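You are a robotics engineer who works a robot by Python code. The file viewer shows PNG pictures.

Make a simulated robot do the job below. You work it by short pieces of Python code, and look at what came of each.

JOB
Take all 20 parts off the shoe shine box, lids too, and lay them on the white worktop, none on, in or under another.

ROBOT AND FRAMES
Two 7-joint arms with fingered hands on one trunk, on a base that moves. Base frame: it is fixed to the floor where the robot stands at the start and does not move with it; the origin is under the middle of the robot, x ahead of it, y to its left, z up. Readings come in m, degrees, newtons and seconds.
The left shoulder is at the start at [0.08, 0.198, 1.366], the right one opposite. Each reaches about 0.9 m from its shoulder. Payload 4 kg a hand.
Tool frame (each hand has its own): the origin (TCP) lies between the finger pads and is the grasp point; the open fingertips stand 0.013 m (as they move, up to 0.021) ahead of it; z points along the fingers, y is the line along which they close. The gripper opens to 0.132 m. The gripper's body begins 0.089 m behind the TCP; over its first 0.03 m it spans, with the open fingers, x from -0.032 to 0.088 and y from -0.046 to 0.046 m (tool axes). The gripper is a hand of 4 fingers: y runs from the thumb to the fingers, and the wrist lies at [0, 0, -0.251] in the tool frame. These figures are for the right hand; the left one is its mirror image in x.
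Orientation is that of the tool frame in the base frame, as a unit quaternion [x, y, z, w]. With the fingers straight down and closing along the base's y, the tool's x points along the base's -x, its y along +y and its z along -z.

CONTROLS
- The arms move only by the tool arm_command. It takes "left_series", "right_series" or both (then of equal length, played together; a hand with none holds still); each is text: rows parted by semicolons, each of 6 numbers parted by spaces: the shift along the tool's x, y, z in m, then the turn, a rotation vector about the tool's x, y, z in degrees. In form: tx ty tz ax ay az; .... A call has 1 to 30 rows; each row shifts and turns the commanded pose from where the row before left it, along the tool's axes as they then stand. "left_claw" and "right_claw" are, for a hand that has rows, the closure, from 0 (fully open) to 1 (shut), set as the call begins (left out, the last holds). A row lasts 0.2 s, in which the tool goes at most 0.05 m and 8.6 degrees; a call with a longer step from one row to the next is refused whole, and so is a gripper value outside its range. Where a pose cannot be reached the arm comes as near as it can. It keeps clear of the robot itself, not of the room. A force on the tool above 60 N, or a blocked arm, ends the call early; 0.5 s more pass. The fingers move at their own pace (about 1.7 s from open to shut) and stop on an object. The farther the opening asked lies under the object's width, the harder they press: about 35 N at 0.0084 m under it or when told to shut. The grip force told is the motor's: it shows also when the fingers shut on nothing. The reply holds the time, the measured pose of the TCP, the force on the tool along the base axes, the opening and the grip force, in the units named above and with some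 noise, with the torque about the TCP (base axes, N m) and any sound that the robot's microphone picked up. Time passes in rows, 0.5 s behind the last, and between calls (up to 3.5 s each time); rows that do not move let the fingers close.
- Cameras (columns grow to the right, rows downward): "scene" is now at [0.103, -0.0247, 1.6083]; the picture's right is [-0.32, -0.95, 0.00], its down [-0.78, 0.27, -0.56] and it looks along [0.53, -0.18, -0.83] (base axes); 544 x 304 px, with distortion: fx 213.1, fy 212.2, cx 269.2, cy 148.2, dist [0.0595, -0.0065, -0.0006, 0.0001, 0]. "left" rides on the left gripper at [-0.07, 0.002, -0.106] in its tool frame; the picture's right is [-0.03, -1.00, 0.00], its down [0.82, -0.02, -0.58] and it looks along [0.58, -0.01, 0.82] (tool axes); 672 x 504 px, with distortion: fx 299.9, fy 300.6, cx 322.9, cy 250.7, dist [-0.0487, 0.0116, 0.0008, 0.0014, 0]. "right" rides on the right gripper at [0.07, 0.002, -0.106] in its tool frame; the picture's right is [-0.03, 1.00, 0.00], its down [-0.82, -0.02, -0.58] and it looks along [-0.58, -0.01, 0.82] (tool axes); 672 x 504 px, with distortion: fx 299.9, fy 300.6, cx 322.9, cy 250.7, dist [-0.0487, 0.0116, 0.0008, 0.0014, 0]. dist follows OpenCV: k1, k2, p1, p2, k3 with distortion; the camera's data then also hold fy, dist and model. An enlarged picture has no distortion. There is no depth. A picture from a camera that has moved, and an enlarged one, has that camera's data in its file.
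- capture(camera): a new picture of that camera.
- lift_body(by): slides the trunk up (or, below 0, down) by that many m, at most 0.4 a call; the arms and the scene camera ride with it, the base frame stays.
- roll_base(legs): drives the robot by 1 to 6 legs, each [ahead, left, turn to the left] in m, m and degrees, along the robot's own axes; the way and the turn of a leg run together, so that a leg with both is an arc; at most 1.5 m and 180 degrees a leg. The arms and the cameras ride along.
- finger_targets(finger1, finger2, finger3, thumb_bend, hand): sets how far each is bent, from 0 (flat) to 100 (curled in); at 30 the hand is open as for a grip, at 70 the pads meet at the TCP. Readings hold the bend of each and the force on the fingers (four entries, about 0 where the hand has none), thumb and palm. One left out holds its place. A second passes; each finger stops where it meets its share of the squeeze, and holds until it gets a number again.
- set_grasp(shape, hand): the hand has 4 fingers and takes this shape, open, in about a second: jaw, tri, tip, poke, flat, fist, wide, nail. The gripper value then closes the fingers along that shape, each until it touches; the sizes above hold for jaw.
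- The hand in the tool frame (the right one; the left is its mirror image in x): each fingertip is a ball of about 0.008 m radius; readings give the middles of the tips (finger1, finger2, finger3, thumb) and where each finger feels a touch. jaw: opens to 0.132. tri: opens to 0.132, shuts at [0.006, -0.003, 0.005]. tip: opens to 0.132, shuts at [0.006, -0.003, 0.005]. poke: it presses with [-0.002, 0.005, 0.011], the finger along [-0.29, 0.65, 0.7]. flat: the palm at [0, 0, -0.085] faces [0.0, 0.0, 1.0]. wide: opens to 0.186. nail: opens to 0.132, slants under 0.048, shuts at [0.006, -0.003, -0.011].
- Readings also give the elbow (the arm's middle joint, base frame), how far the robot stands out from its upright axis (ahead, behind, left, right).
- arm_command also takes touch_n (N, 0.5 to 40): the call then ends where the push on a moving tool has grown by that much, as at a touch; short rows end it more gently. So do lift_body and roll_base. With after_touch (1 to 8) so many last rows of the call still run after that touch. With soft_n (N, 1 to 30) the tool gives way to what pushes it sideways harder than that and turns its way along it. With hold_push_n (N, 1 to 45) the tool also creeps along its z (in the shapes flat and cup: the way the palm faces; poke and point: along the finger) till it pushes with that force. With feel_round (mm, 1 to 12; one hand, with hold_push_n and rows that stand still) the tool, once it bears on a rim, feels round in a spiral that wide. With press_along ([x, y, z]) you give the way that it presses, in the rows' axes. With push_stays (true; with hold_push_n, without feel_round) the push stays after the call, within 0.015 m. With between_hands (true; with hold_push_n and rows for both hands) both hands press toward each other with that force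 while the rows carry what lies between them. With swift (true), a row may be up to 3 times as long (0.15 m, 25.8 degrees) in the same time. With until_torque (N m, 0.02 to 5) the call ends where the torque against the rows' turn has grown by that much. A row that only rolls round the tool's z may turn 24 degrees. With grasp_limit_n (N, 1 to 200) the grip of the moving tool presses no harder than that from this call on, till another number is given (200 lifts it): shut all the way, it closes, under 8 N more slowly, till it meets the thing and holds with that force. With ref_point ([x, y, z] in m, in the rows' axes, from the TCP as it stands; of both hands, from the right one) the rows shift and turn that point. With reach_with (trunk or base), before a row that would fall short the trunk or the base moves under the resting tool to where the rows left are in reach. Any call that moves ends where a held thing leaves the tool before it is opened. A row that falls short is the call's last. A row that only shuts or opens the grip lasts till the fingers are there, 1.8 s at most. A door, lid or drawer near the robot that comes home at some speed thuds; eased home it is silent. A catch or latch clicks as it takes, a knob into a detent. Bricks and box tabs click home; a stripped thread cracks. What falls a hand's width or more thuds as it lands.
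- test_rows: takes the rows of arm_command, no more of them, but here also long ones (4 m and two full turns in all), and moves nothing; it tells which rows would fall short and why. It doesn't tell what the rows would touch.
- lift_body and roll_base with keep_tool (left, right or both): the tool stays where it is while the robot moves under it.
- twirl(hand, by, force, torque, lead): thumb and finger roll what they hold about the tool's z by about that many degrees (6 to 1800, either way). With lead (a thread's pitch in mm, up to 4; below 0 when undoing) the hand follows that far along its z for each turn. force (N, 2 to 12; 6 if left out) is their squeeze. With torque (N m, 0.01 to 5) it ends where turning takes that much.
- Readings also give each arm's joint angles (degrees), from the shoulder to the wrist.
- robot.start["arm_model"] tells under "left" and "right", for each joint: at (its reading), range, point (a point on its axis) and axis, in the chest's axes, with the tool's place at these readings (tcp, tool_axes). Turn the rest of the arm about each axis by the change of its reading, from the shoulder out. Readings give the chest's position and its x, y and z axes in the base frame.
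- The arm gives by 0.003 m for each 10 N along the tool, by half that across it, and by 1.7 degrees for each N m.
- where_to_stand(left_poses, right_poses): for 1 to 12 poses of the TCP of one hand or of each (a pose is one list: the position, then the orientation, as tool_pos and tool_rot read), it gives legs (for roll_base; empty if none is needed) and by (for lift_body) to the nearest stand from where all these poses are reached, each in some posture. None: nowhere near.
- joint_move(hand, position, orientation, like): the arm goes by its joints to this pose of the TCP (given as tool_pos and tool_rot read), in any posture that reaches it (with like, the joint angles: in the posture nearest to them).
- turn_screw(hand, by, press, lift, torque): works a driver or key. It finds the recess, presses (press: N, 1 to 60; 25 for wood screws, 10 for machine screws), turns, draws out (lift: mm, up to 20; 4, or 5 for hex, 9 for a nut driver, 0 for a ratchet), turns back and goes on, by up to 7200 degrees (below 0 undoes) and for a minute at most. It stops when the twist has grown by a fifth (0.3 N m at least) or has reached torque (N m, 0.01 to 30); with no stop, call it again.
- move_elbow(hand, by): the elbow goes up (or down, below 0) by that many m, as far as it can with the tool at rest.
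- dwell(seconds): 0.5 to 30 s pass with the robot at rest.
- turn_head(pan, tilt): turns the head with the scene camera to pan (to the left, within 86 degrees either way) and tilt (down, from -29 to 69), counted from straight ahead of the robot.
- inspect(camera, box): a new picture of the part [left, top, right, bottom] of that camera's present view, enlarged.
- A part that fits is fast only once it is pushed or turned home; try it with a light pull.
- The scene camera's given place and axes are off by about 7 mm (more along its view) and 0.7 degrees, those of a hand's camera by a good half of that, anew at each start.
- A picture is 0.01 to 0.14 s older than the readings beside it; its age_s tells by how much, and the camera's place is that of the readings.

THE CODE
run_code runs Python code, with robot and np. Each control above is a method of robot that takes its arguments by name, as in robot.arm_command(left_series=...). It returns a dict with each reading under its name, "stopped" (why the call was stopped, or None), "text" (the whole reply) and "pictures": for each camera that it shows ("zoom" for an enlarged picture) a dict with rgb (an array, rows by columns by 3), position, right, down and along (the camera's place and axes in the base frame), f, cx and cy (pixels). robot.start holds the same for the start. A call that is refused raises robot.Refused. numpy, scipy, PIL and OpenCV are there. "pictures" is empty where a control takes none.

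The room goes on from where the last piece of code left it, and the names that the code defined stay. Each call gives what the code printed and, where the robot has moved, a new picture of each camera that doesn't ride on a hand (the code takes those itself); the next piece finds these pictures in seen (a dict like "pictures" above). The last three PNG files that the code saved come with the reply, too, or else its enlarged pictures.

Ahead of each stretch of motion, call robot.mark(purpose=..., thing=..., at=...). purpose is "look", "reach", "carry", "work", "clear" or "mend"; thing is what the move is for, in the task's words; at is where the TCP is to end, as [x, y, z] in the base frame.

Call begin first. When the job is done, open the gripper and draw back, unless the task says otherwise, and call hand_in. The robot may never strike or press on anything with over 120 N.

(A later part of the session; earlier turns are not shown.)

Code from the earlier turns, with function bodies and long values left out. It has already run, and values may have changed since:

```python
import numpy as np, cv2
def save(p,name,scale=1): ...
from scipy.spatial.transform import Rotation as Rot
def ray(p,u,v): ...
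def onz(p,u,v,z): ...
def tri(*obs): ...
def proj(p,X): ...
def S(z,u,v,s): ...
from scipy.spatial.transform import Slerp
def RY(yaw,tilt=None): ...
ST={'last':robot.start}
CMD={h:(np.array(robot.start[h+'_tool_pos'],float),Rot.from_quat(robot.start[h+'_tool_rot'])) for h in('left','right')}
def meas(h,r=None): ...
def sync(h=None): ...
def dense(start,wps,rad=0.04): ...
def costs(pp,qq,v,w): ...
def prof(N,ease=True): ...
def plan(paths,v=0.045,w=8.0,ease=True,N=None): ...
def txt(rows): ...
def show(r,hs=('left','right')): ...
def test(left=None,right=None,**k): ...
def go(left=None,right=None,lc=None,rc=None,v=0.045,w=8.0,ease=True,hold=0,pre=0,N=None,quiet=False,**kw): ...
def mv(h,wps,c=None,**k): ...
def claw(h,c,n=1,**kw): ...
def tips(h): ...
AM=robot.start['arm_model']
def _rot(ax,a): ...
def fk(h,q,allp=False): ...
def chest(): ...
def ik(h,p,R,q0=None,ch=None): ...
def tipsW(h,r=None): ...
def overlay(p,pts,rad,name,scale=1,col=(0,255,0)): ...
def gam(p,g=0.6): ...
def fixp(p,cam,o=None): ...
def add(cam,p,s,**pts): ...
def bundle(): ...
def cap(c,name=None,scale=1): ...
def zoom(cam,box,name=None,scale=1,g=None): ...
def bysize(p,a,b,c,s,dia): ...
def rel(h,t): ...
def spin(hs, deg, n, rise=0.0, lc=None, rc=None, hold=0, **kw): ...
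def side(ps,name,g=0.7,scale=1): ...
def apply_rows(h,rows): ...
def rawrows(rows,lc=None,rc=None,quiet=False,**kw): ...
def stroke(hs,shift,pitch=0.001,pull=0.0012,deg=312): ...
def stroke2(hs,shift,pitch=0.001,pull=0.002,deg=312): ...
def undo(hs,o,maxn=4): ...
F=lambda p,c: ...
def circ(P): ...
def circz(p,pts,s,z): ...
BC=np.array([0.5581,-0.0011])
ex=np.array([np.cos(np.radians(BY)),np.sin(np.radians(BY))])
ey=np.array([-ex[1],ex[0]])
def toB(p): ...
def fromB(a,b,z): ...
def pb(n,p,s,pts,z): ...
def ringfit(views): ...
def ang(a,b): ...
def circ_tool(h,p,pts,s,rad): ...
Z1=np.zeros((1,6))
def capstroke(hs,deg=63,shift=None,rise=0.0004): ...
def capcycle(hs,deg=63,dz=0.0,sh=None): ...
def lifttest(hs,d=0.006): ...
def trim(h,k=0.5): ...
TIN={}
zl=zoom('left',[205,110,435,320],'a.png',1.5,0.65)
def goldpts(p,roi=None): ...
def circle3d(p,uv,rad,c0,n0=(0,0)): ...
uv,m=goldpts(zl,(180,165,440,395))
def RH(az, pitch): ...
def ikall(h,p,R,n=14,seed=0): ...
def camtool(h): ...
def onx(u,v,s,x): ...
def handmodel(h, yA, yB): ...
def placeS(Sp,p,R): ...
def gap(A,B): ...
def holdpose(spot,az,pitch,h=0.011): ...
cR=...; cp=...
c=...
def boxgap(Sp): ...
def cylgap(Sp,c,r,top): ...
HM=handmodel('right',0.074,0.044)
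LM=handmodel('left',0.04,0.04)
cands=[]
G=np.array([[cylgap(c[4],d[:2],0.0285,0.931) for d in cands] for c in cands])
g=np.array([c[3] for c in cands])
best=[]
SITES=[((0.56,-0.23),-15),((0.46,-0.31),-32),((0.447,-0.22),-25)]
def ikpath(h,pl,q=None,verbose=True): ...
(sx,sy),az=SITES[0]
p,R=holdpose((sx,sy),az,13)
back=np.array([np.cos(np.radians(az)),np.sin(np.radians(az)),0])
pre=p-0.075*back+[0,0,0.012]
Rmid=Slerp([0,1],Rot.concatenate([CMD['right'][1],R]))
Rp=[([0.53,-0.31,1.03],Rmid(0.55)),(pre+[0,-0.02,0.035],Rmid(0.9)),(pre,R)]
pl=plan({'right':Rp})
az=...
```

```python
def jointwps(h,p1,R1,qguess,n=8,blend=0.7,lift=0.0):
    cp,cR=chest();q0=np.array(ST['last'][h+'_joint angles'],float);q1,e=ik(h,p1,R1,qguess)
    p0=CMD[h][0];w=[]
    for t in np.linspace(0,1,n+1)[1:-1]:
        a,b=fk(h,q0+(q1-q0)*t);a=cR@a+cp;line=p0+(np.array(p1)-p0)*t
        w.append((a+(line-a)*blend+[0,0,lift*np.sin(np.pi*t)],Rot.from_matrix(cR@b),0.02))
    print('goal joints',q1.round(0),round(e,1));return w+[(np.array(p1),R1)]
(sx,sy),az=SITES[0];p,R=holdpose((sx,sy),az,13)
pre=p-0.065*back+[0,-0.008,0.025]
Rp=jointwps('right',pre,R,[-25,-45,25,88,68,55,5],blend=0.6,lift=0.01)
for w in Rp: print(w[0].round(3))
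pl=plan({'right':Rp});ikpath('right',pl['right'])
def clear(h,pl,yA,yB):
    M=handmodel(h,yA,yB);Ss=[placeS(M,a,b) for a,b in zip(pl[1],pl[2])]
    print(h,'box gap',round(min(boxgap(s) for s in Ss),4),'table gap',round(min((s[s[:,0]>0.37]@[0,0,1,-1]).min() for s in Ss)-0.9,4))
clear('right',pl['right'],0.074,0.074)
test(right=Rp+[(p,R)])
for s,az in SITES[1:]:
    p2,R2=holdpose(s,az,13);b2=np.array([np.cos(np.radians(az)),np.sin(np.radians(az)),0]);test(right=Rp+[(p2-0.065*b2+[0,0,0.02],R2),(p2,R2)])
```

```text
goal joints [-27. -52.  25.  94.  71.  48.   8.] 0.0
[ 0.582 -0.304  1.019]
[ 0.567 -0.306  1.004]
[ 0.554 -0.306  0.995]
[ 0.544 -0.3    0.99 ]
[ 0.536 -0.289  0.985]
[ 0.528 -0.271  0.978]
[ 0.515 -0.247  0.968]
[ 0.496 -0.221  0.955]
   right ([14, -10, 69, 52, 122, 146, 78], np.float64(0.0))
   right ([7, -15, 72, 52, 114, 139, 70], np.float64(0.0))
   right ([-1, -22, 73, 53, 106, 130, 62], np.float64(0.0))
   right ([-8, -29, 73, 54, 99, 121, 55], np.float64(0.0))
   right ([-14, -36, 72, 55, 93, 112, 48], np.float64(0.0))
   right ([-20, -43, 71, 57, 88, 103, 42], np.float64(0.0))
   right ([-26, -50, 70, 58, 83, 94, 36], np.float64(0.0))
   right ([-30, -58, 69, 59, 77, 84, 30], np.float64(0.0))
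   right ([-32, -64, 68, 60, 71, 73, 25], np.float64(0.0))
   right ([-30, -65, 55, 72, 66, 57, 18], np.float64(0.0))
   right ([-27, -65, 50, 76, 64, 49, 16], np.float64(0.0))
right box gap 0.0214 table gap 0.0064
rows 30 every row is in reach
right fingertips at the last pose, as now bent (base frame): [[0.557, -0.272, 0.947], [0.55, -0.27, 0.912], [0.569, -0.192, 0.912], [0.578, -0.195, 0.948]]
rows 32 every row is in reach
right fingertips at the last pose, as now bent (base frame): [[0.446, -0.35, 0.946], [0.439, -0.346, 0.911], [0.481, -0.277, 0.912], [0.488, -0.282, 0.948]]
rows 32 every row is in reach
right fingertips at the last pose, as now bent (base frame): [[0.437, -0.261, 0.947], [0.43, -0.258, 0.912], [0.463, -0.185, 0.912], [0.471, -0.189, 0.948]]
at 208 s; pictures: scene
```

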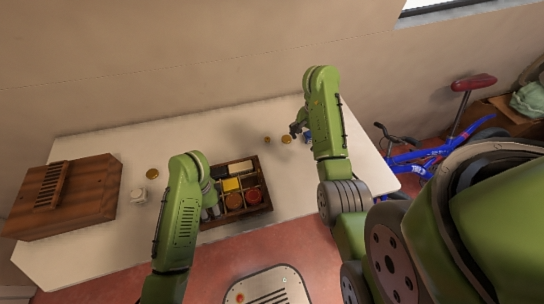

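```python
tp,Rl=meas('left');c_t=Rl.inv().apply(c-tp) if False else None
cc,nn,e=circle3d(zl,uv,0.0206,tp+[0,0,-0.004],(-0.3,0))
top_t=Rl.inv().apply(cc-tp);n_t=Rl.inv().apply(nn);bot_t=top_t-0.032*n_t;print(top_t,n_t,bot_t)
def armS(h,p,R,q):
    q,e=ik(h,p,R,q);cp,cR=chest();P=fk(h,q,True)@cR.T+cp;o=[]
    for a,b,r_ in((P[2],P[3],0.06),(P[3],P[5],0.055)):
        for t in np.linspace(0,1,6): o.append([*(a*(1-t)+b*t),r_])
    return np.array(o),q,e
def both_gap(pl,yl=(0.035,0.035),yr=(0.074,0.074)):
    q={h:ST['last'][h+'_joint angles'] for h in pl};out=[]
    for i in range(len(pl['left'][1])):
        A={}
        for h,y in(('left',yl),('right',yr)):
            a,q[h],e=armS(h,pl[h][1][i],pl[h][2][i],q[h]);A[h]=np.vstack([placeS(handmodel(h,*y),pl[h][1][i],pl[h][2][i]),a])
        out.append(int(gap(A['left'],A['right'])[0]*1000))
    print('hand/arm gaps mm',out)
Rp=jointwps('right',pre,R,[-25,-45,25,88,68,55,5],blend=0.6,lift=0.022)
for k in(1,0.7,0.5):
    Ra=RY(75);n=Ra.apply(n_t);ax=np.cross(n,[0,0,1]);Rb=Rot.from_rotvec(ax/np.linalg.norm(ax)*np.arccos(n[2])*k)*Ra
    pb2=np.array([0.555,-0.23,0.9])-Rb.apply(bot_t);print(k,pb2,ik('left',pb2,Rb)[1],ik('left',pb2+[0,0,0.06],Rb)[1])
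```

```text
[0.0028 0.0086 0.0088] [-0.031   0.2565 -0.9661] [0.0038 0.0004 0.0397]
goal joints [-27. -52.  25.  94.  71.  48.   8.] 0.0
1 [ 0.5659 -0.2303  0.9383] 26.333364498887157 11.012916580143786
0.7 [ 0.5631 -0.2291  0.939 ] 10.400424024508276 0.0010363935585742086
0.5 [ 0.5612 -0.2284  0.9393] 0.008977768456395755 0.0005076795750202331
at 208 s; pictures: none, as the robot has not moved
```

```python
pl0=CMD['left'][0]
Lp=[(np.r_[pl0[:2],1.035],RY(87),0.02),([0.495,-0.08,1.06],RY(80)),(np.r_[pb2[:2],1.05],Rb,0.03),(pb2+[0,0,0.014],Rb)]
pl=plan({'left':Lp,'right':Rp});both_gap(pl);clear('right',pl['right'],0.074,0.074);print(len(pl['left'][0]))
tinS=[np.r_[a+b.apply(bot_t)+[0.022*i,0.022*j,0.006],0.01] for a,b in zip(pl['left'][1],pl['left'][2]) for i,j in((1,0),(-1,0),(0,1),(0,-1))]
print('tin to box',[round(boxgap(np.array(tinS[4*i:4*i+4])),3) for i in range(len(tinS)//4)])
test(Lp,Rp)
```

```text
hand/arm gaps mm [216, 210, 199, 186, 172, 151, 117, 84, 53, 26, 4, -24, -48, -69, -66, -65, -62, -40, -23, -13, -6, -13, -5, -10, -11, -1, 7, 17, 24, 28]
right box gap 0.0214 table gap 0.016
29
tin to box [np.float64(-0.01), np.float64(-0.008), np.float64(0.009), np.float64(0.026), np.float64(0.042), np.float64(0.054), np.float64(0.059), np.float64(0.062), np.float64(0.064), np.float64(0.067), np.float64(0.069), np.float64(0.059), np.float64(0.047), np.float64(0.034), np.float64(0.023), np.float64(0.015), np.float64(0.015), np.float64(0.023), np.float64(0.026), np.float64(0.033), np.float64(0.045), np.float64(0.058), np.float64(0.072), np.float64(0.083), np.float64(0.087), np.float64(0.087), np.float64(0.078), np.float64(0.071), np.float64(0.069), np.float64(0.068)]
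rows 29 left hand would fall short: row 12 (row 12: the arm would meet the other arm; short by 0.01 m and 0.0 degrees; no clear posture reaches the last pose from here; it does with the base 0.0 m ahead and -0.1 to the left; it does with the tool turned by [-26.0, -15.0, 2.0] degrees about the base axes; with reach_with the robot looks for a place from which the rows are in reach)
right hand would fall short: row 12 (row 12: the arm would meet the other arm; short by 0.002 m and 4.0 degrees; another posture of the arm reaches the last pose; with reach_with the robot looks for a place from which the rows are in reach)
left fingertips at the last pose, as now bent (base frame): [[0.535, -0.202, 0.951], [0.527, -0.237, 0.952], [0.576, -0.25, 0.946], [0.588, -0.215, 0.947]]
right fingertips at the last pose, as now bent (base frame): [[0.495, -0.263, 0.972], [0.487, -0.261, 0.937], [0.506, -0.183, 0.937], [0.515, -0.186, 0.973]]
at 208 s; pictures: scene
```

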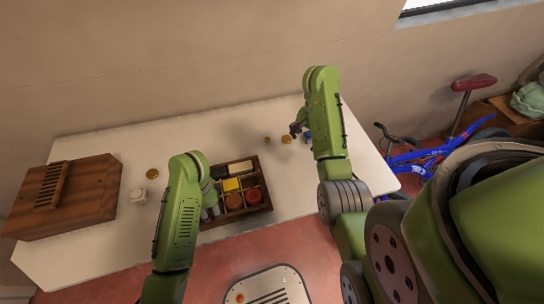

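```python
La=[(np.r_[pl0[:2],1.04],RY(87))]
pl=plan({'left':La,'right':Rp});both_gap(pl)
robot.mark(purpose='reach',thing='body of the black tin, to hold it',at=[float(x) for x in p])
r=go(La,Rp,rc=0.0)
print(r['right_joint angles'],r['right_elbow'])
Lp=[([0.50,-0.06,1.065],RY(80)),(np.r_[pb2[:2],1.06],Rb,0.03),(pb2+[0,0,0.014],Rb)]
pl=plan({'left':Lp,'right':[CMD['right']]},v=0.035);both_gap(pl)
test(Lp,v=0.035)
rp=cap('right','a.png',1.2)
```

```text
hand/arm gaps mm [216, 210, 199, 186, 173, 161, 143, 124, 107, 90, 75, 63, 55, 51, 52, 58, 59, 62, 69, 73, 82, 94, 109, 126, 143, 157, 171, 186, 193, 191]
left t 215.2 pos [0.4959 0.0713 1.0397] ypr [86.9 -0.1 -0.1] F [0.0, 0.5, -1.3] M [0.0, 0.0, -0.02] w 0.039 gf 18.2 ff [24.2, 16.2, 12.2, 0.0, 15.2, 0.1] err [-1.7  0.4 -0.3]
right t 215.2 pos [ 0.4962 -0.2212  0.9576] ypr [163.8  77.2  -1.3] F [0.3, 0.1, 0.4] M [-0.04, 0.02, -0.04] w 0.1313 gf 0.1 ff [0.0, 0.0, 0.1, 0.0, 0.0, 0.1] err [-0.2 -0.2  2.9]
  > left_touch: [[-0.0149, 0.0283, 0.0124], [0.0143, 0.0282, 0.0122], [0.0152, -0.0181, 0.0044], [-0.017, -0.0192, 0.0055]]
  > left joints allow a turn about the tool's z of: [140.0, -220.0]
  > right joints allow a turn about the tool's z of: [170.0, -190.0]
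[-27.4, -67.4, 53.2, 75.2, 63.4, 49.3, 16.9] [0.0379, -0.2723, 1.1911]
hand/arm gaps mm [191, 174, 144, 117, 94, 73, 60, 59, 64, 73, 57, 36, 30, 28]
rows 13 every row is in reach
left fingertips at the last pose, as now bent (base frame): [[0.536, -0.202, 0.952], [0.528, -0.237, 0.952], [0.577, -0.25, 0.946], [0.588, -0.213, 0.946]]
at 215 s; pictures: scene, a.png
```

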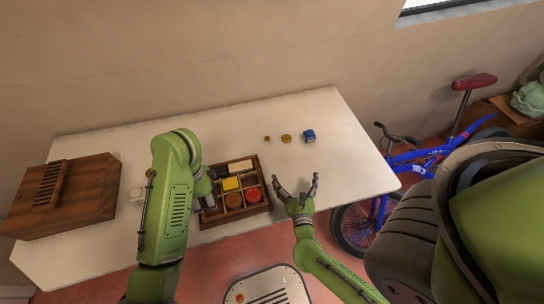

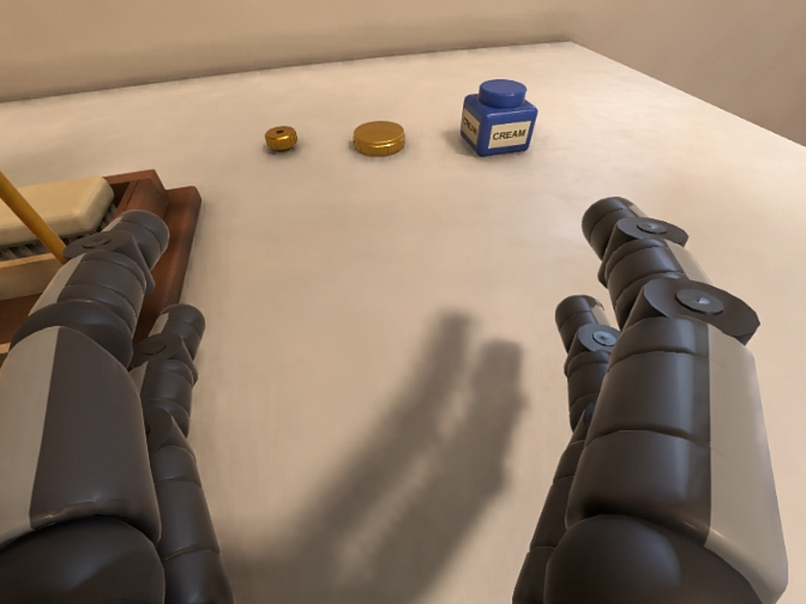

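```python
robot.mark(purpose='carry',thing='black tin',at=[float(x) for x in pb2])
r=go(Lp,v=0.035,quiet=True)
r=mv('left',[(pb2+[0,0,-0.002],None)],v=0.003,touch_n=3,ease=False)
rp=cap('right');save(gam(rp,0.75),'a.png',1.5)
```

```text
STOPPED: stopped in row 6 (left hand): the force on the tool changed by as much as was asked; the commanded pose now lies on the row's line, as far along as the tool got
left t 220.8 pos [ 0.5611 -0.227   0.9393] ypr [75.  -1.1  7.4] F [0.3, -0.6, -0.3] M [0.03, 0.01, -0.03] w 0.0395 gf 17.6 ff [22.3, 27.7, 13.1, 0.0, 18.1, 0.1] err [-0.1  1.4  2. ]
  > left_touch: [[-0.0149, 0.0296, 0.0119], [0.0146, 0.0276, 0.0116], [0.0156, -0.0187, 0.004], [-0.017, -0.0195, 0.0049]]
  > left joints allow a turn about the tool's z of: [170.0, -170.0]
  > stopped in row 6 (left hand): the force on the tool changed by as much as was asked; the commanded pose now lies on the row's line, as far along as the tool got
at 221 s; pictures: scene, a.png
```

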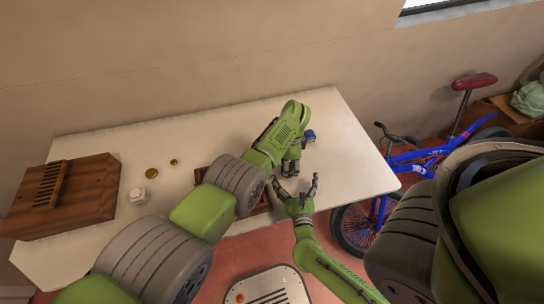

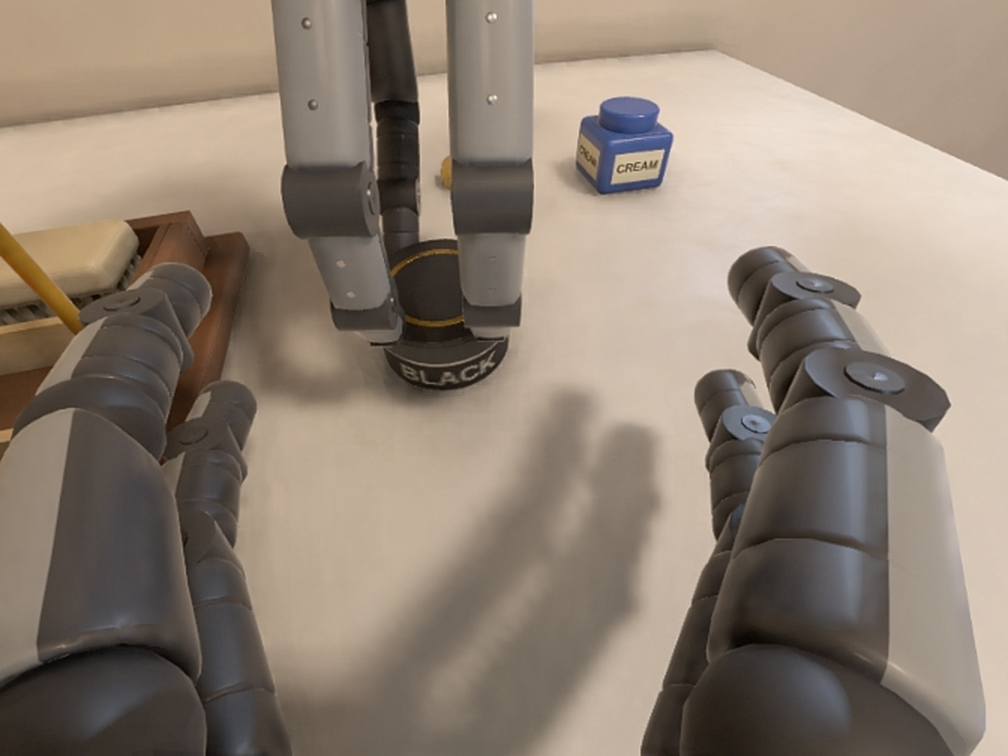

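```python
robot.mark(purpose='reach',thing='lid of the black tin',at=[0.555,-0.229,0.932])
r=rawrows({'left':Z1},0.46,quiet=True)
r=mv('left',[([0.5555,-0.229,0.94],RY(75))],hold=1)
zl=zoom('left',[205,110,435,320],'a.png',1.3,0.65)
def tinpos(z,ztop,roi=None):
    uv,m=goldpts(z,roi);P=np.array([onz(z,u,v,ztop) for u,v in uv[::5]])
    for k in range(4):
        c,r_,e=circ(P);d=np.abs(np.linalg.norm(P[:,:2]-c,axis=1)-r_);P=P[d<max(0.0015,np.percentile(d,80))]
    print('tin',c,'ring r',round(r_,4),len(P));return c
c=tinpos(zl,0.932,(180,140,500,420))
zr=zoom('right',[230,150,380,270],'b.png',1.3,0.7)
```

```text
left t 223.2 pos [ 0.5562 -0.2296  0.941 ] ypr [75.  0.  0.] F [0.0, -0.3, -0.5] M [-0.02, -0.01, 0.0] w 0.0708 gf 0.0 ff [0.1, 0.0, 0.0, 0.1, 0.1, 0.1] err [ 0.7 -0.6  1. ]
  > left joints allow a turn about the tool's z of: [170.0, -170.0]
tin [ 0.5536 -0.2245] ring r 0.02 885
at 223 s; pictures: scene, a.png, b.png
```

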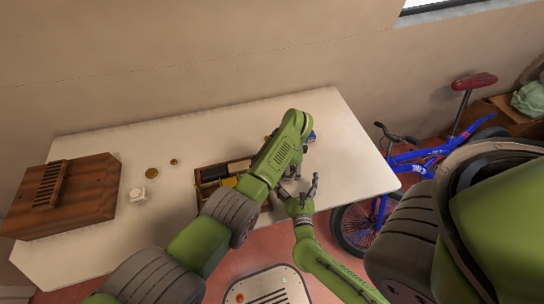

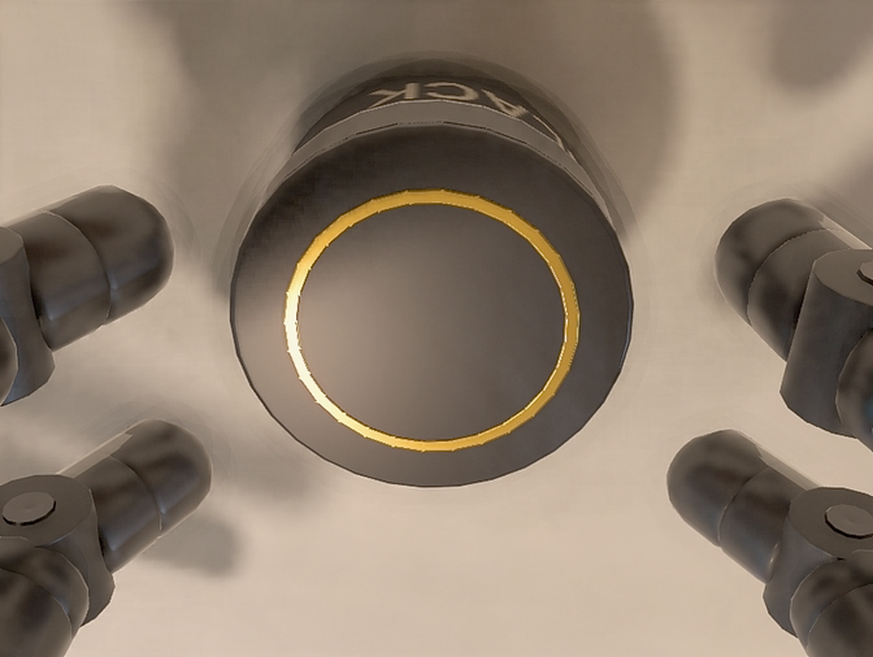

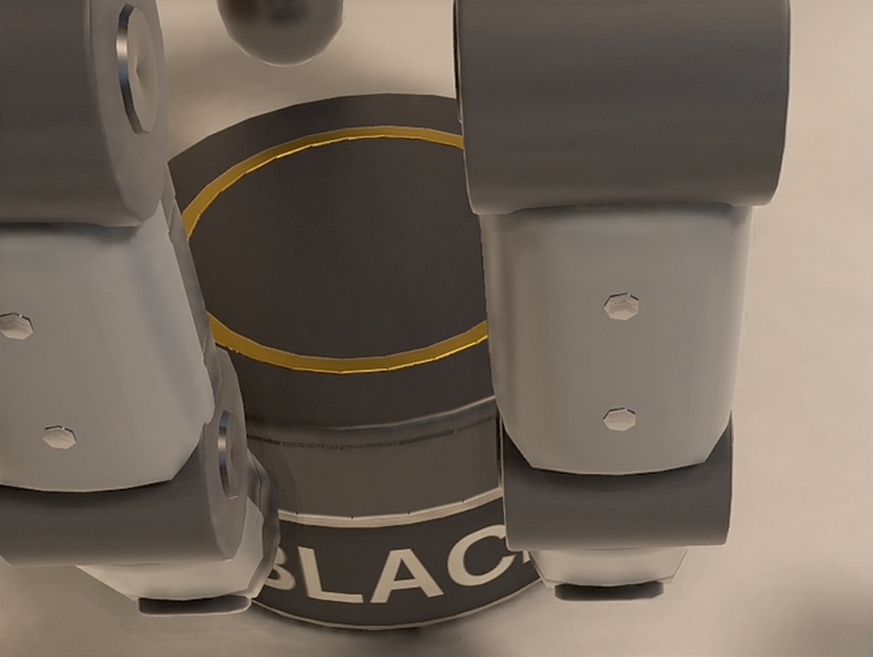

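```python
w=ringfit([(zl,1.3,[(293,320),(572,320),(430,197),(432,446),(335,230),(530,230),(335,410),(530,410)]),(zr,1.3,[(188,218),(380,132),(350,365),(220,337),(470,336),(450,138),(270,158)])]);print(w)
c=w[0][:2]
def oncyl(p,u,v,c,rad):
    o,d=ray(p,u,v);a=d[:2]@d[:2];b=2*(o[:2]-c)@d[:2];k=(o[:2]-c)@(o[:2]-c)-rad**2;t=(-b-np.sqrt(b*b-4*a*k))/(2*a);return o+d*t
for n,(u,v,rad) in dict(top=(355,428,0.0285),skirt=(360,524,0.0285),bottom=(375,630,0.0268)).items(): print(n,oncyl(*S(zr,u,v,1.3),c,rad))
```

```text
(array([ 0.5541, -0.2233,  0.9339,  0.0197]), array([ 0.008 , -0.2221]), np.float64(0.000601688650771013))
top [ 0.5263 -0.2168  0.9338]
skirt [ 0.5266 -0.2158  0.9206]
bottom [ 0.5284 -0.2157  0.9018]
at 223 s; pictures: none, as the robot has not moved
```

```python
c=np.array([0.5539,-0.2238]);trim('right',0.6);trim('left',0.4)
p,R=holdpose(c,-15,13,0.0118)
r=mv('left',[(np.r_[c,0.9328],RY(75))],v=0.01,quiet=True)
robot.mark(purpose='reach',thing='body of the black tin, to hold it',at=[float(x) for x in p])
Rp=[(p-0.03*back+[0,0,0.002],R),(p,R)]
pl=plan({'left':[CMD['left']],'right':Rp},v=0.02);both_gap(pl,(0.031,0.031));clear('right',pl['right'],0.074,0.074)
r=go([CMD['left']],Rp,lc=1.0,v=0.02,hold=2,touch_n=8,grasp_limit_n=22)
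tips('left');tips('right');print(tipsW('right'))
rp=cap('right');save(gam(rp,0.75),'a.png',1.5);lp=cap('left');save(gam(lp,0.75),'b.png',1.5)
```

```text
hand/arm gaps mm [19, 21, 24, 19, 11, 8]
right box gap 0.0062 table gap 0.003
left t 227.8 pos [ 0.5556 -0.2228  0.9334] ypr [75.1  0.   0. ] F [-0.1, 1.0, 0.1] M [-0.01, 0.0, 0.0] w 0.0413 gf 22.0 ff [19.6, 21.1, 18.1, 0.0, 20.4, 0.0] err [1.7 1.  0.6]
right t 227.8 pos [ 0.5529 -0.2232  0.9312] ypr [163.4  77.2  -1.7] F [0.4, 0.1, 0.0] M [0.0, 0.0, 0.0] w 0.1313 gf 0.1 ff [0.0, 0.1, 0.0, 0.1, 0.0, 0.0] err [-0.2  0.4  0.7]
  > left_mean force: [0.09, 0.08, 0.02]
  > left_touch: [[-0.0161, 0.0238, 0.0037], [0.0162, 0.0238, 0.004], [0.016, -0.0239, 0.0035], [-0.0169, -0.0225, 0.0049]]
  > right_mean force: [-0.1, 0.02, -0.26]
  > left joints allow a turn about the tool's z of: [170.0, -170.0]
  > right joints allow a turn about the tool's z of: [160.0, -210.0]
left tip w 0.0413 [[-0.0183, 0.0283, 0.005], [0.0175, 0.0286, 0.0045], [0.0178, -0.0275, 0.0043], [-0.0185, -0.0275, 0.0047]] [58.0, 58.0, 59.0, 58.0]
right tip w 0.1313 [[0.0179, 0.0736, 0.0049], [-0.0183, 0.074, 0.0048], [-0.0178, -0.0735, 0.0053], [0.0187, -0.0744, 0.0056]] [30.0, 30.0, 30.0, 30.0]
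[[ 0.5422 -0.2967  0.9471]
 [ 0.5344 -0.2947  0.9118]
 [ 0.5732 -0.1524  0.9131]
 [ 0.5814 -0.1539  0.9487]]
at 228 s; pictures: scene, a.png, b.png
```

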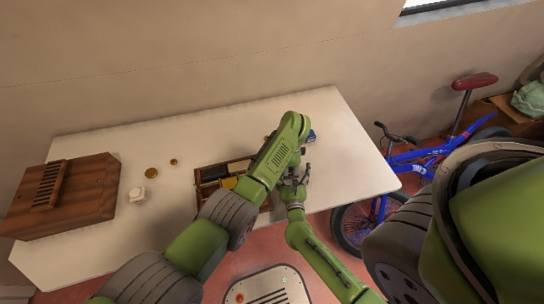

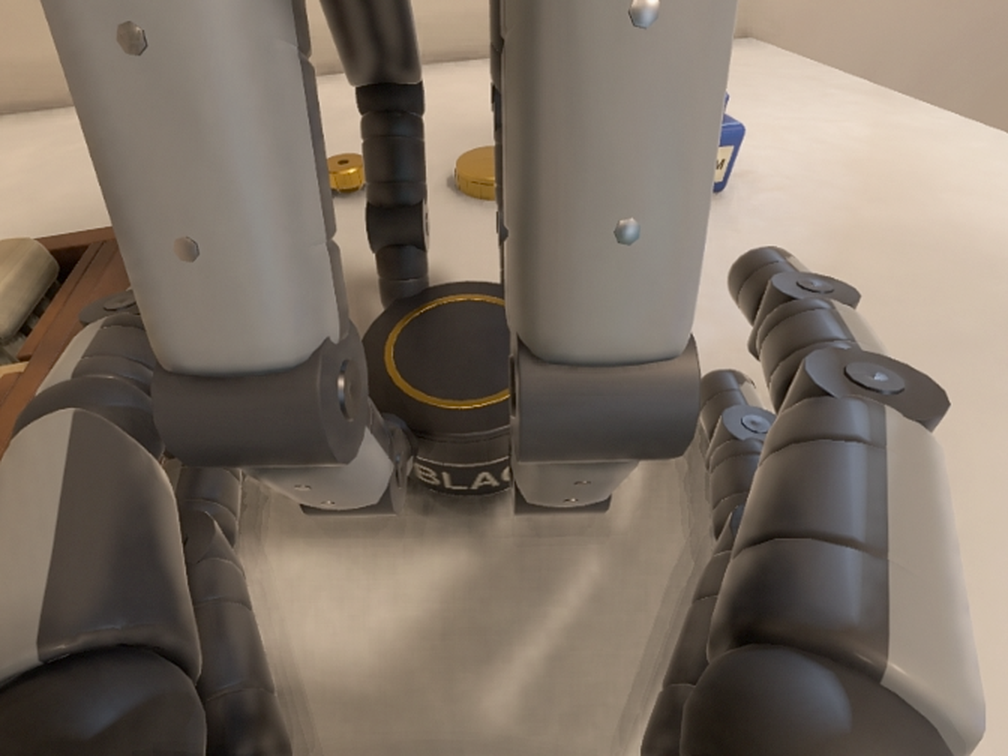

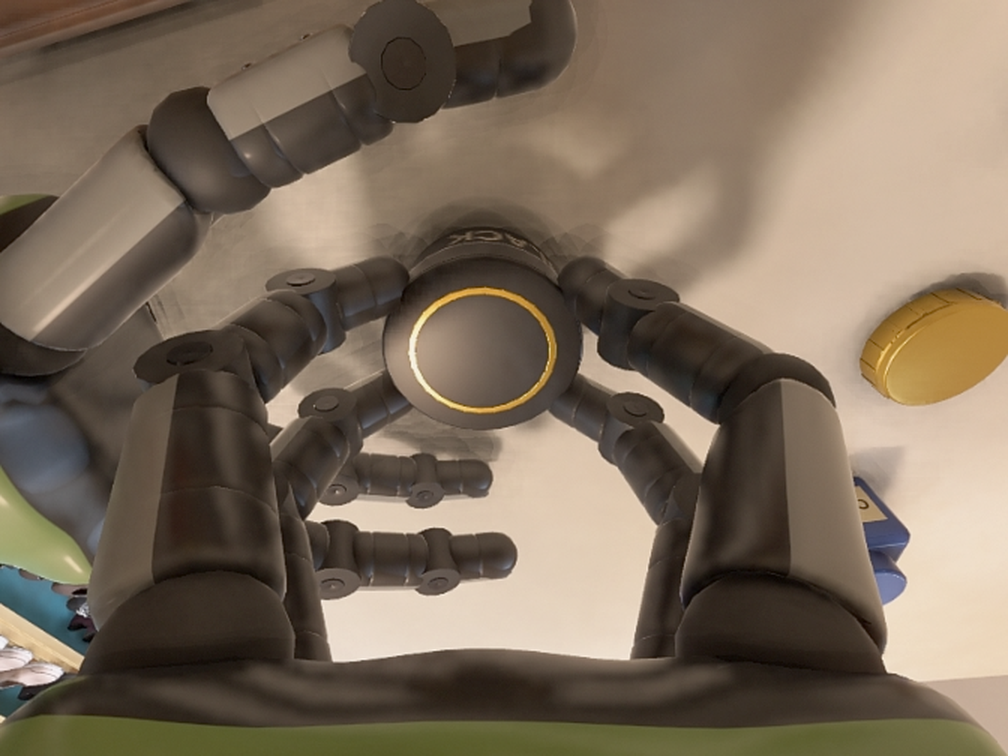

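```python
robot.mark(purpose='work',thing='pull the lid off the black tin',at=[float(c[0]),float(c[1]),0.955])
r=robot.finger_targets(finger2=72,finger3=72,hand='right');ST['last']=r;show(r);tips('right')
```

```text
left t 229.0 pos [ 0.5556 -0.2229  0.9334] ypr [75.  0.  0.] F [-0.1, -0.9, -0.4] M [0.0, 0.01, 0.0] w 0.0413 gf 21.8 ff [19.6, 21.3, 18.6, 0.1, 20.2, 0.0] err [1.7 0.9 0.6]
right t 229.0 pos [ 0.5529 -0.2233  0.9311] ypr [163.4  77.2  -1.6] F [0.0, 1.0, -0.5] M [0.0, 0.01, 0.02] w 0.1329 gf 0.7 ff [0.0, 0.8, 1.4, 0.1, 0.0, 0.0] err [-0.2  0.3  0.6]
  > left_mean force: [0.0, -0.02, -0.2]
  > left_touch: [[-0.0161, 0.023, 0.0044], [0.0161, 0.0243, 0.0032], [0.016, -0.0239, 0.0036], [-0.0166, -0.0237, 0.0052]]
  > right_mean force: [-0.03, 0.19, 0.03]
  > right_touch: [-, [-0.0191, 0.0261, 0.0106], [-0.0191, -0.0276, 0.0097], -]
right fingers w 0.1329 [[0.0179, 0.0736, 0.0049], [-0.0177, 0.033, 0.011], [-0.0179, -0.0337, 0.0108], [0.0187, -0.0744, 0.0056]] [30.0, 53.0, 53.0, 31.0]
at 229 s; pictures: scene
```

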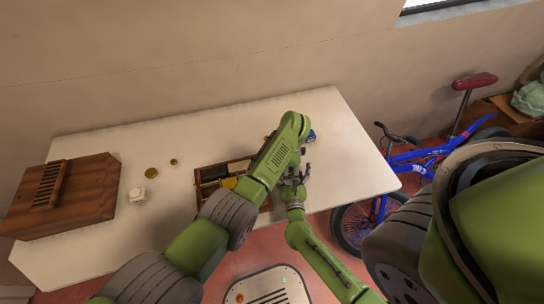

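```python
r=robot.dwell(seconds=0.7);ST['last']=r;show(r,['right'])
if min(r['right_finger forces'][1:3])>8:
    r=mv('left',[(CMD['left'][0]+[0,0,0.02],None)],v=0.003,touch_n=30,hold=2);show(r,['right'])
    rp=cap('right');save(gam(rp,0.75),'a.png',1.5)
```

```text
right t 229.7 pos [ 0.553  -0.2234  0.9311] ypr [163.4  77.2  -1.7] F [1.0, 1.3, 0.2] M [-0.02, -0.01, -0.02] w 0.133 gf 6.4 ff [0.1, 6.1, 6.4, 0.0, 0.1, 0.1] err [-0.1  0.2  0.6]
  > left_mean force: [-0.68, -0.47, -0.09]
  > left_touch: [[-0.0161, 0.0233, 0.0042], [0.0158, 0.0243, 0.0042], [0.0158, -0.0237, 0.0037], [-0.0162, -0.0232, 0.006]]
  > right_mean force: [0.52, 0.22, 0.1]
  > right_touch: [-, [-0.019, 0.0255, 0.011], [-0.0184, -0.0277, 0.0102], -]
at 230 s; pictures: scene
```

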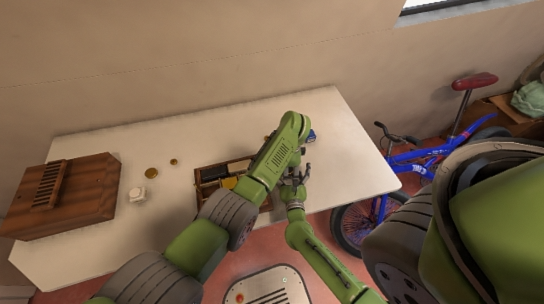

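```python
r=mv('left',[(CMD['left'][0]+[0,0,0.02],None)],v=0.003,touch_n=10,hold=2);show(r,['right'])
rp=cap('right');save(gam(rp,0.75),'a.png',1.5)
```

```text
left t 232.4 pos [ 0.5535 -0.2241  0.9519] ypr [75.1  0.   0. ] F [-0.3, -0.2, 0.5] M [-0.02, -0.03, -0.02] w 0.0412 gf 21.9 ff [20.9, 21.0, 19.5, 0.0, 20.3, 0.0] err [-0.4 -0.3 -0.9]
  > left_mean force: [-0.65, 0.22, -0.21]
  > left_touch: [[-0.0166, 0.0234, 0.004], [0.016, 0.0233, 0.0042], [0.0161, -0.0225, 0.0043], [-0.0176, -0.0232, 0.005]]
  > right_mean force: [0.67, -0.13, -0.54]
  > right_touch: [-, [-0.0182, 0.0256, 0.0097], [-0.0192, -0.0263, 0.0097], -]
  > left joints allow a turn about the tool's z of: [170.0, -180.0]
  > heard: pop
right t 232.4 pos [ 0.5527 -0.2234  0.9311] ypr [163.4  77.2  -1.6] F [0.1, -0.7, -0.6] M [-0.01, 0.01, -0.02] w 0.1334 gf 5.4 ff [0.1, 5.7, 5.9, 0.0, 0.0, 0.0] err [-0.4  0.2  0.6]
  > left_mean force: [-0.65, 0.22, -0.21]
  > left_touch: [[-0.0166, 0.0234, 0.004], [0.016, 0.0233, 0.0042], [0.0161, -0.0225, 0.0043], [-0.0176, -0.0232, 0.005]]
  > right_mean force: [0.67, -0.13, -0.54]
  > right_touch: [-, [-0.0182, 0.0256, 0.0097], [-0.0192, -0.0263, 0.0097], -]
  > left joints allow a turn about the tool's z of: [170.0, -180.0]
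  > heard: pop
at 232 s; pictures: scene, a.png
```

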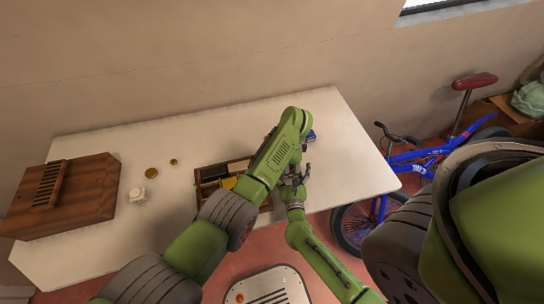

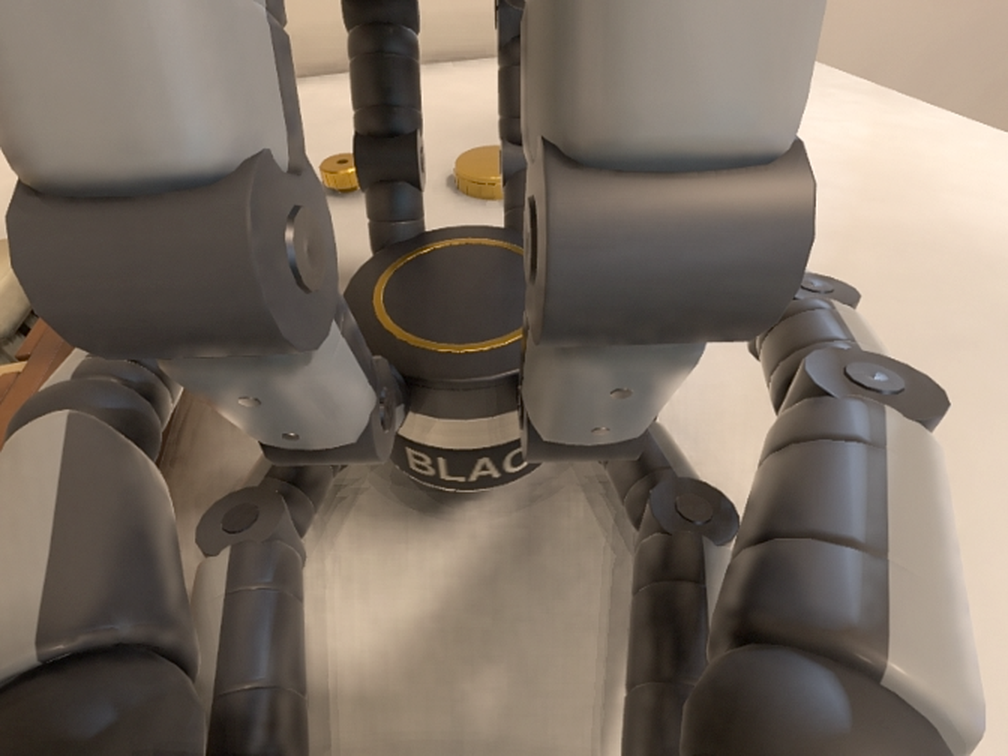

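```python
def azv(az): return np.array([np.cos(np.radians(az)),np.sin(np.radians(az)),0])
pA=CMD['right'][0].copy();RA=CMD['right'][1]
sB,azB=SITES[1];pB,RB=holdpose(sB,azB,13,0.0118);preB=pB-0.06*azv(azB)+[0,0,0.02]
pl0=CMD['left'][0].copy()
R1=[(pA-0.075*back+[0,-0.004,0.018],RA)];L1=[(pl0+[0,0,0.05],None)]
pl=plan({'left':L1,'right':R1},v=0.025);both_gap(pl,(0.029,0.029));clear('right',pl['right'],0.074,0.074)
robot.mark(purpose='clear',thing='black tin',at=[float(x) for x in R1[0][0]])
r=go(L1,R1,rc=0.0,pre=2,v=0.025,quiet=True)
robot.mark(purpose='carry',thing='lid of the black tin',at=[0.565,0.19,0.914])
L2=[(np.r_[pl0[:2],1.06],None,0.03),([0.56,0.0,1.06],RY(82)),([0.565,0.19,1.05],RY(87),0.03),([0.565,0.19,0.922],RY(87))]
R2=[(pA-0.10*back+[0,-0.03,0.02],Slerp([0,1],Rot.concatenate([RA,RB]))(0.4)),(preB,RB)]
pl=plan({'left':L2,'right':R2});both_gap(pl,(0.029,0.029));clear('right',pl['right'],0.074,0.074);clear('left',pl['left'],0.036,0.036)
print([round(cylgap(placeS(handmodel('right',0.074,0.074),a,b),c,0.0275,0.93),3) for a,b in zip(*pl['right'][1:])])
test(L2,R2)
```

```text
hand/arm gaps mm [12, 19, 33, 42, 49, 54]
right box gap 0.0072 table gap 0.003
hand/arm gaps mm [54, 66, 80, 77, 78, 101, 134, 173, 216, 249, 259, 268, 262, 254, 250, 249]
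right box gap 0.0089 table gap 0.021
left box gap 0.0354 table gap 0.0082
[np.float64(0.066), np.float64(0.065), np.float64(0.063), np.float64(0.061), np.float64(0.06), np.float64(0.058), np.float64(0.058), np.float64(0.057), np.float64(0.057), np.float64(0.058), np.float64(0.059), np.float64(0.061), np.float64(0.063), np.float64(0.066), np.float64(0.068), np.float64(0.07)]
rows 15 every row is in reach
left fingertips at the last pose, as now bent (base frame): [[0.54, 0.21, 0.918], [0.537, 0.174, 0.917], [0.592, 0.171, 0.918], [0.594, 0.207, 0.917]]
right fingertips at the last pose, as now bent (base frame): [[0.375, -0.344, 0.967], [0.369, -0.34, 0.932], [0.447, -0.214, 0.933], [0.454, -0.218, 0.969]]
at 234 s; pictures: scene
```

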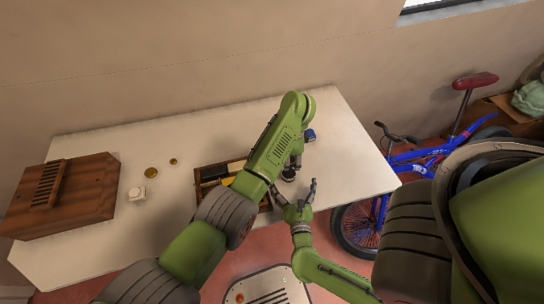

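```python
r=go(L2,R2,quiet=True)
r=mv('left',[([0.565,0.19,0.910],None)],v=0.003,touch_n=2.5,ease=False)
zs=zoom('scene',[194,153,324,232],'a.png',2.4,0.65)
```

```text
STOPPED: stopped in row 5 (left hand): the force on the tool changed by as much as was asked; the commanded pose now lies on the row's line, as far along as the tool got
left t 239.5 pos [0.5649 0.1907 0.9136] ypr [87.   0.2 -0. ] F [-0.2, -0.2, 1.9] M [0.01, 0.06, 0.01] w 0.0411 gf 21.9 ff [22.2, 23.0, 21.7, 0.0, 22.4, 0.0] err [-0.1  0.7  3.6]
  > left_touch: [[-0.0164, 0.0243, 0.0036], [0.0161, 0.0247, 0.0057], [0.0152, -0.0232, 0.004], [-0.0161, -0.0233, 0.0038]]
  > left joints allow a turn about the tool's z of: [130.0, -220.0]
  > stopped in row 5 (left hand): the force on the tool changed by as much as was asked; the commanded pose now lies on the row's line, as far along as the tool got
at 239 s; pictures: scene, a.png
```

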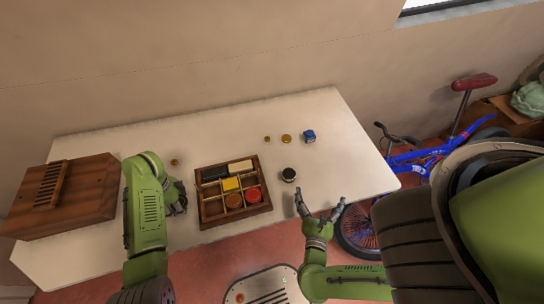

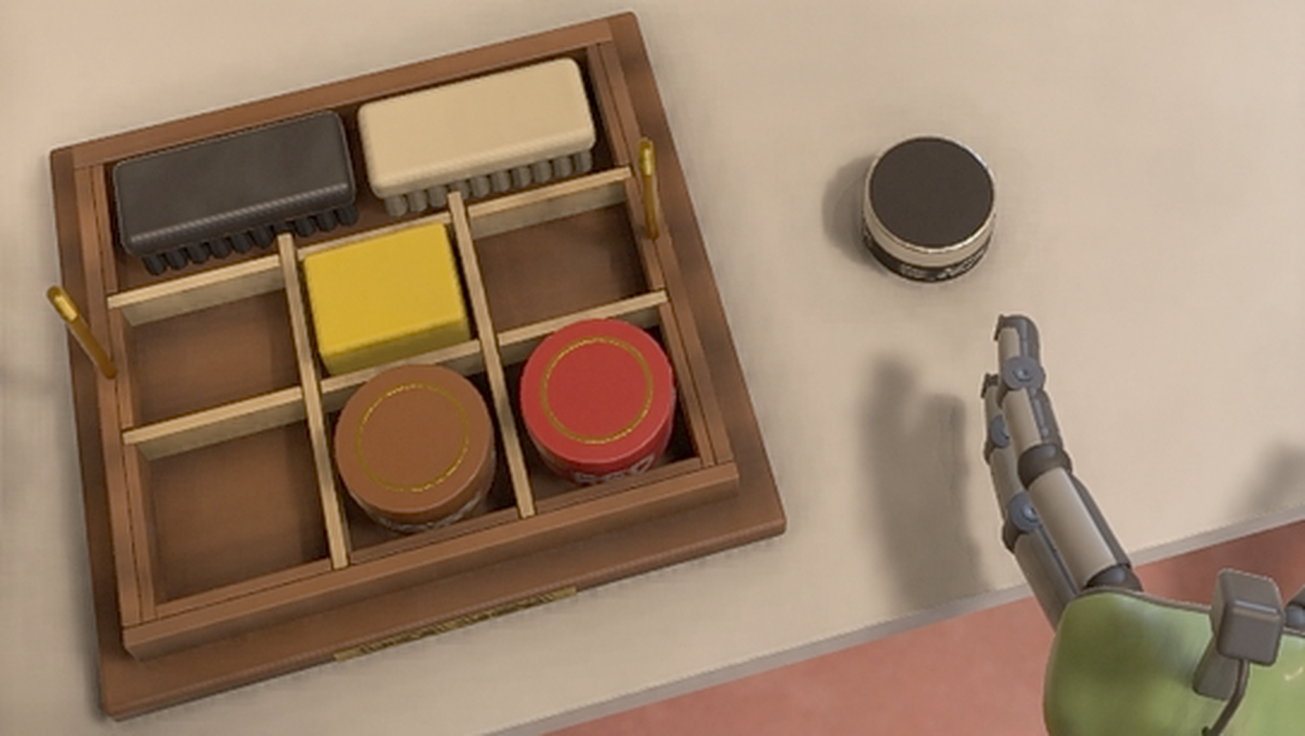

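```python
robot.mark(purpose='clear',thing='lid of the black tin',at=[0.565,0.19,0.96])
r=rawrows({'left':Z1},0.5,quiet=True)
T=TIN['red'];robot.mark(purpose='reach',thing='lid of the red tin',at=[float(T[0]),float(T[1]),0.951])
pl0=CMD['left'][0]
Lp=[(np.r_[pl0[:2],1.045],None,0.05),([0.50,0.05,1.045],None),(T+[0,0,1.025],RY(87),0.02),(T+[0,0,0.975],RY(87))]
pl=plan({'left':Lp,'right':[CMD['right']]});both_gap(pl,(0.04,0.04));clear('left',pl['left'],0.041,0.041)
r=go(Lp,hold=1)
zl=zoom('left',[205,100,435,310],'a.png',1.3,0.65)
```

```text
hand/arm gaps mm [251, 254, 262, 271, 268, 260, 245, 205, 161, 119, 105, 103]
left box gap 0.0067 table gap -0.0003
left t 244.1 pos [ 0.4921 -0.068   0.9747] ypr [87.  -0.3  0.2] F [0.1, 0.2, -0.2] M [0.02, 0.02, 0.01] w 0.0658 gf 0.0 ff [0.0, 0.0, 0.1, 0.0, 0.0, 0.0] err [-0.1 -0.3 -0.3]
  > left joints allow a turn about the tool's z of: [170.0, -210.0]
at 244 s; pictures: scene, a.png
```

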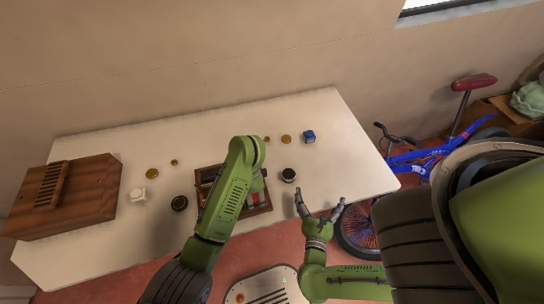

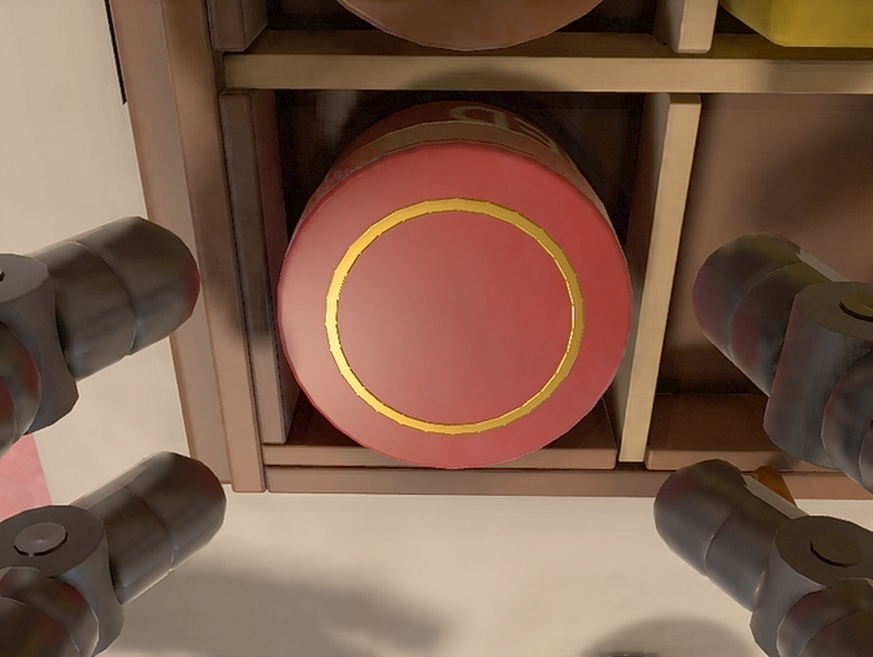

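```python
c,r_,e=circz(zl,[(333,318),(577,318),(457,205),(455,428),(368,238),(545,238),(368,397),(543,397)],1.3,0.9468);print(c,r_,e)
def picktin(c,yaw):
    p0=CMD['left'][0];d=np.r_[c,0.954]-p0
    rows=np.vstack([np.tile(np.r_[CMD['left'][1].inv().apply(d)/2,0,0,0],(2,1)),np.tile([0,0,0.002,0,0,0],(4,1)),[[0,0,-0.0012,0,0,0]]])
    r=rawrows({'left':rows},touch_n=2,after_touch=1)
    r=rawrows({'left':np.zeros((4,6))},1.0,grasp_limit_n=16);tips('left')
    return r
r=picktin(c,87)
zl=zoom('left',[205,110,435,320],'a.png',1.3,0.65)
```

```text
[ 0.4913 -0.0669] 0.019746633780423895 0.00023728712849011013
left t 247.4 pos [ 0.4914 -0.0686  0.9501] ypr [87.  -0.2  0.2] F [-0.4, -0.6, 0.3] M [-0.03, -0.02, 0.02] w 0.0658 gf 0.1 ff [0.0, 0.0, 0.0, 0.0, 0.0, 0.0] err [ 0.1 -1.7  2.9]
  > left joints allow a turn about the tool's z of: [170.0, -190.0]
  > a touch in row 6; it went on from row 7
left t 249.6 pos [ 0.4918 -0.0688  0.9506] ypr [87.  -0.2  0.2] F [1.3, -1.2, 1.6] M [0.03, -0.03, -0.01] w 0.0438 gf 15.8 ff [11.5, 12.6, 11.7, 0.0, 13.4, 0.1] err [ 0.5 -1.9  3.4]
  > left_mean force: [0.32, -0.41, 0.48]
  > left_touch: [[-0.0173, 0.0272, 0.0041], [0.0146, 0.0213, 0.0044], [0.015, -0.0198, 0.004], [-0.0168, -0.0249, 0.0043]]
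  > right_mean force: [0.0, 0.06, -0.02]
  > left joints allow a turn about the tool's z of: [170.0, -190.0]
left tip w 0.0438 [[-0.0175, 0.0314, 0.0043], [0.0181, 0.0248, 0.004], [0.0181, -0.0231, 0.0041], [-0.0189, -0.0298, 0.0055]] [56.0, 60.0, 61.0, 56.0]
at 250 s; pictures: scene, a.png
```

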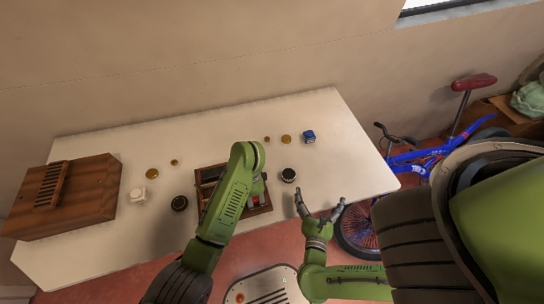

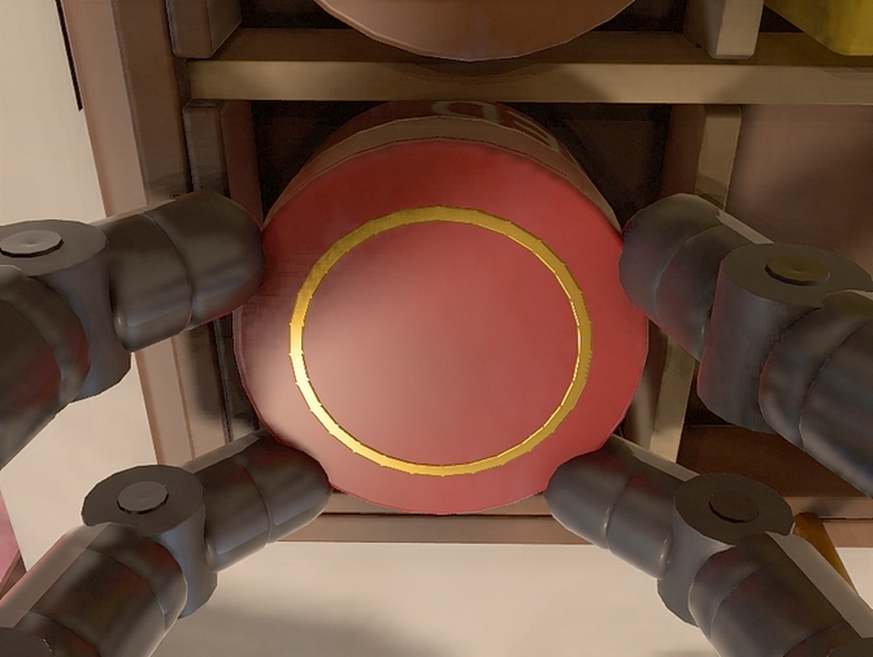

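```python
CMD['left']=(meas('left')[0]+[0,0,-0.0002],CMD['left'][1])
def tin_in_tool(z,roi=(190,140,500,400)):
    uv,m=goldpts(z,roi);im=z['rgb'].astype(int);k=im[uv[:,1],uv[:,0],1]>0.68*im[uv[:,1],uv[:,0],0];uv=uv[k]
    tp,Rl=meas('left');cc,nn,e=circle3d(z,uv,0.0198,tp+[0,0,-0.003]);print('lid in tool',Rl.inv().apply(cc-tp),'tilt',np.degrees(np.arccos(nn[2])).round(1),round(e,2));return Rl.inv().apply(cc-tp)
off=tin_in_tool(zl)
Rs=RY(azB+90);tgt=np.r_[sB,0.9363]-Rs.apply([off[0],off[1],0])
robot.mark(purpose='carry',thing='red tin',at=[float(x) for x in tgt])
pl0=CMD['left'][0]
Lp=[(np.r_[pl0[:2],1.04],None,0.025),(np.r_[tgt[:2],1.04],Rs,0.03),(tgt+[0,0,0.008],Rs)]
pl=plan({'left':Lp,'right':[CMD['right']]},v=0.035);both_gap(pl,(0.03,0.03));clear('left',pl['left'],0.03,0.03)
test(Lp+[(tgt,Rs)],v=0.035)
```

```text
lid in tool [-0.0035  0.0034  0.0048] tilt 2.1 0.35
hand/arm gaps mm [101, 103, 108, 114, 93, 70, 51, 43, 46, 49, 63, 53, 40, 34, 33]
left box gap -0.0004 table gap 0.0305
rows 14 every row is in reach
left fingertips at the last pose, as now bent (base frame): [[0.443, -0.281, 0.931], [0.429, -0.315, 0.931], [0.47, -0.34, 0.931], [0.495, -0.313, 0.93]]
at 250 s; pictures: scene
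```

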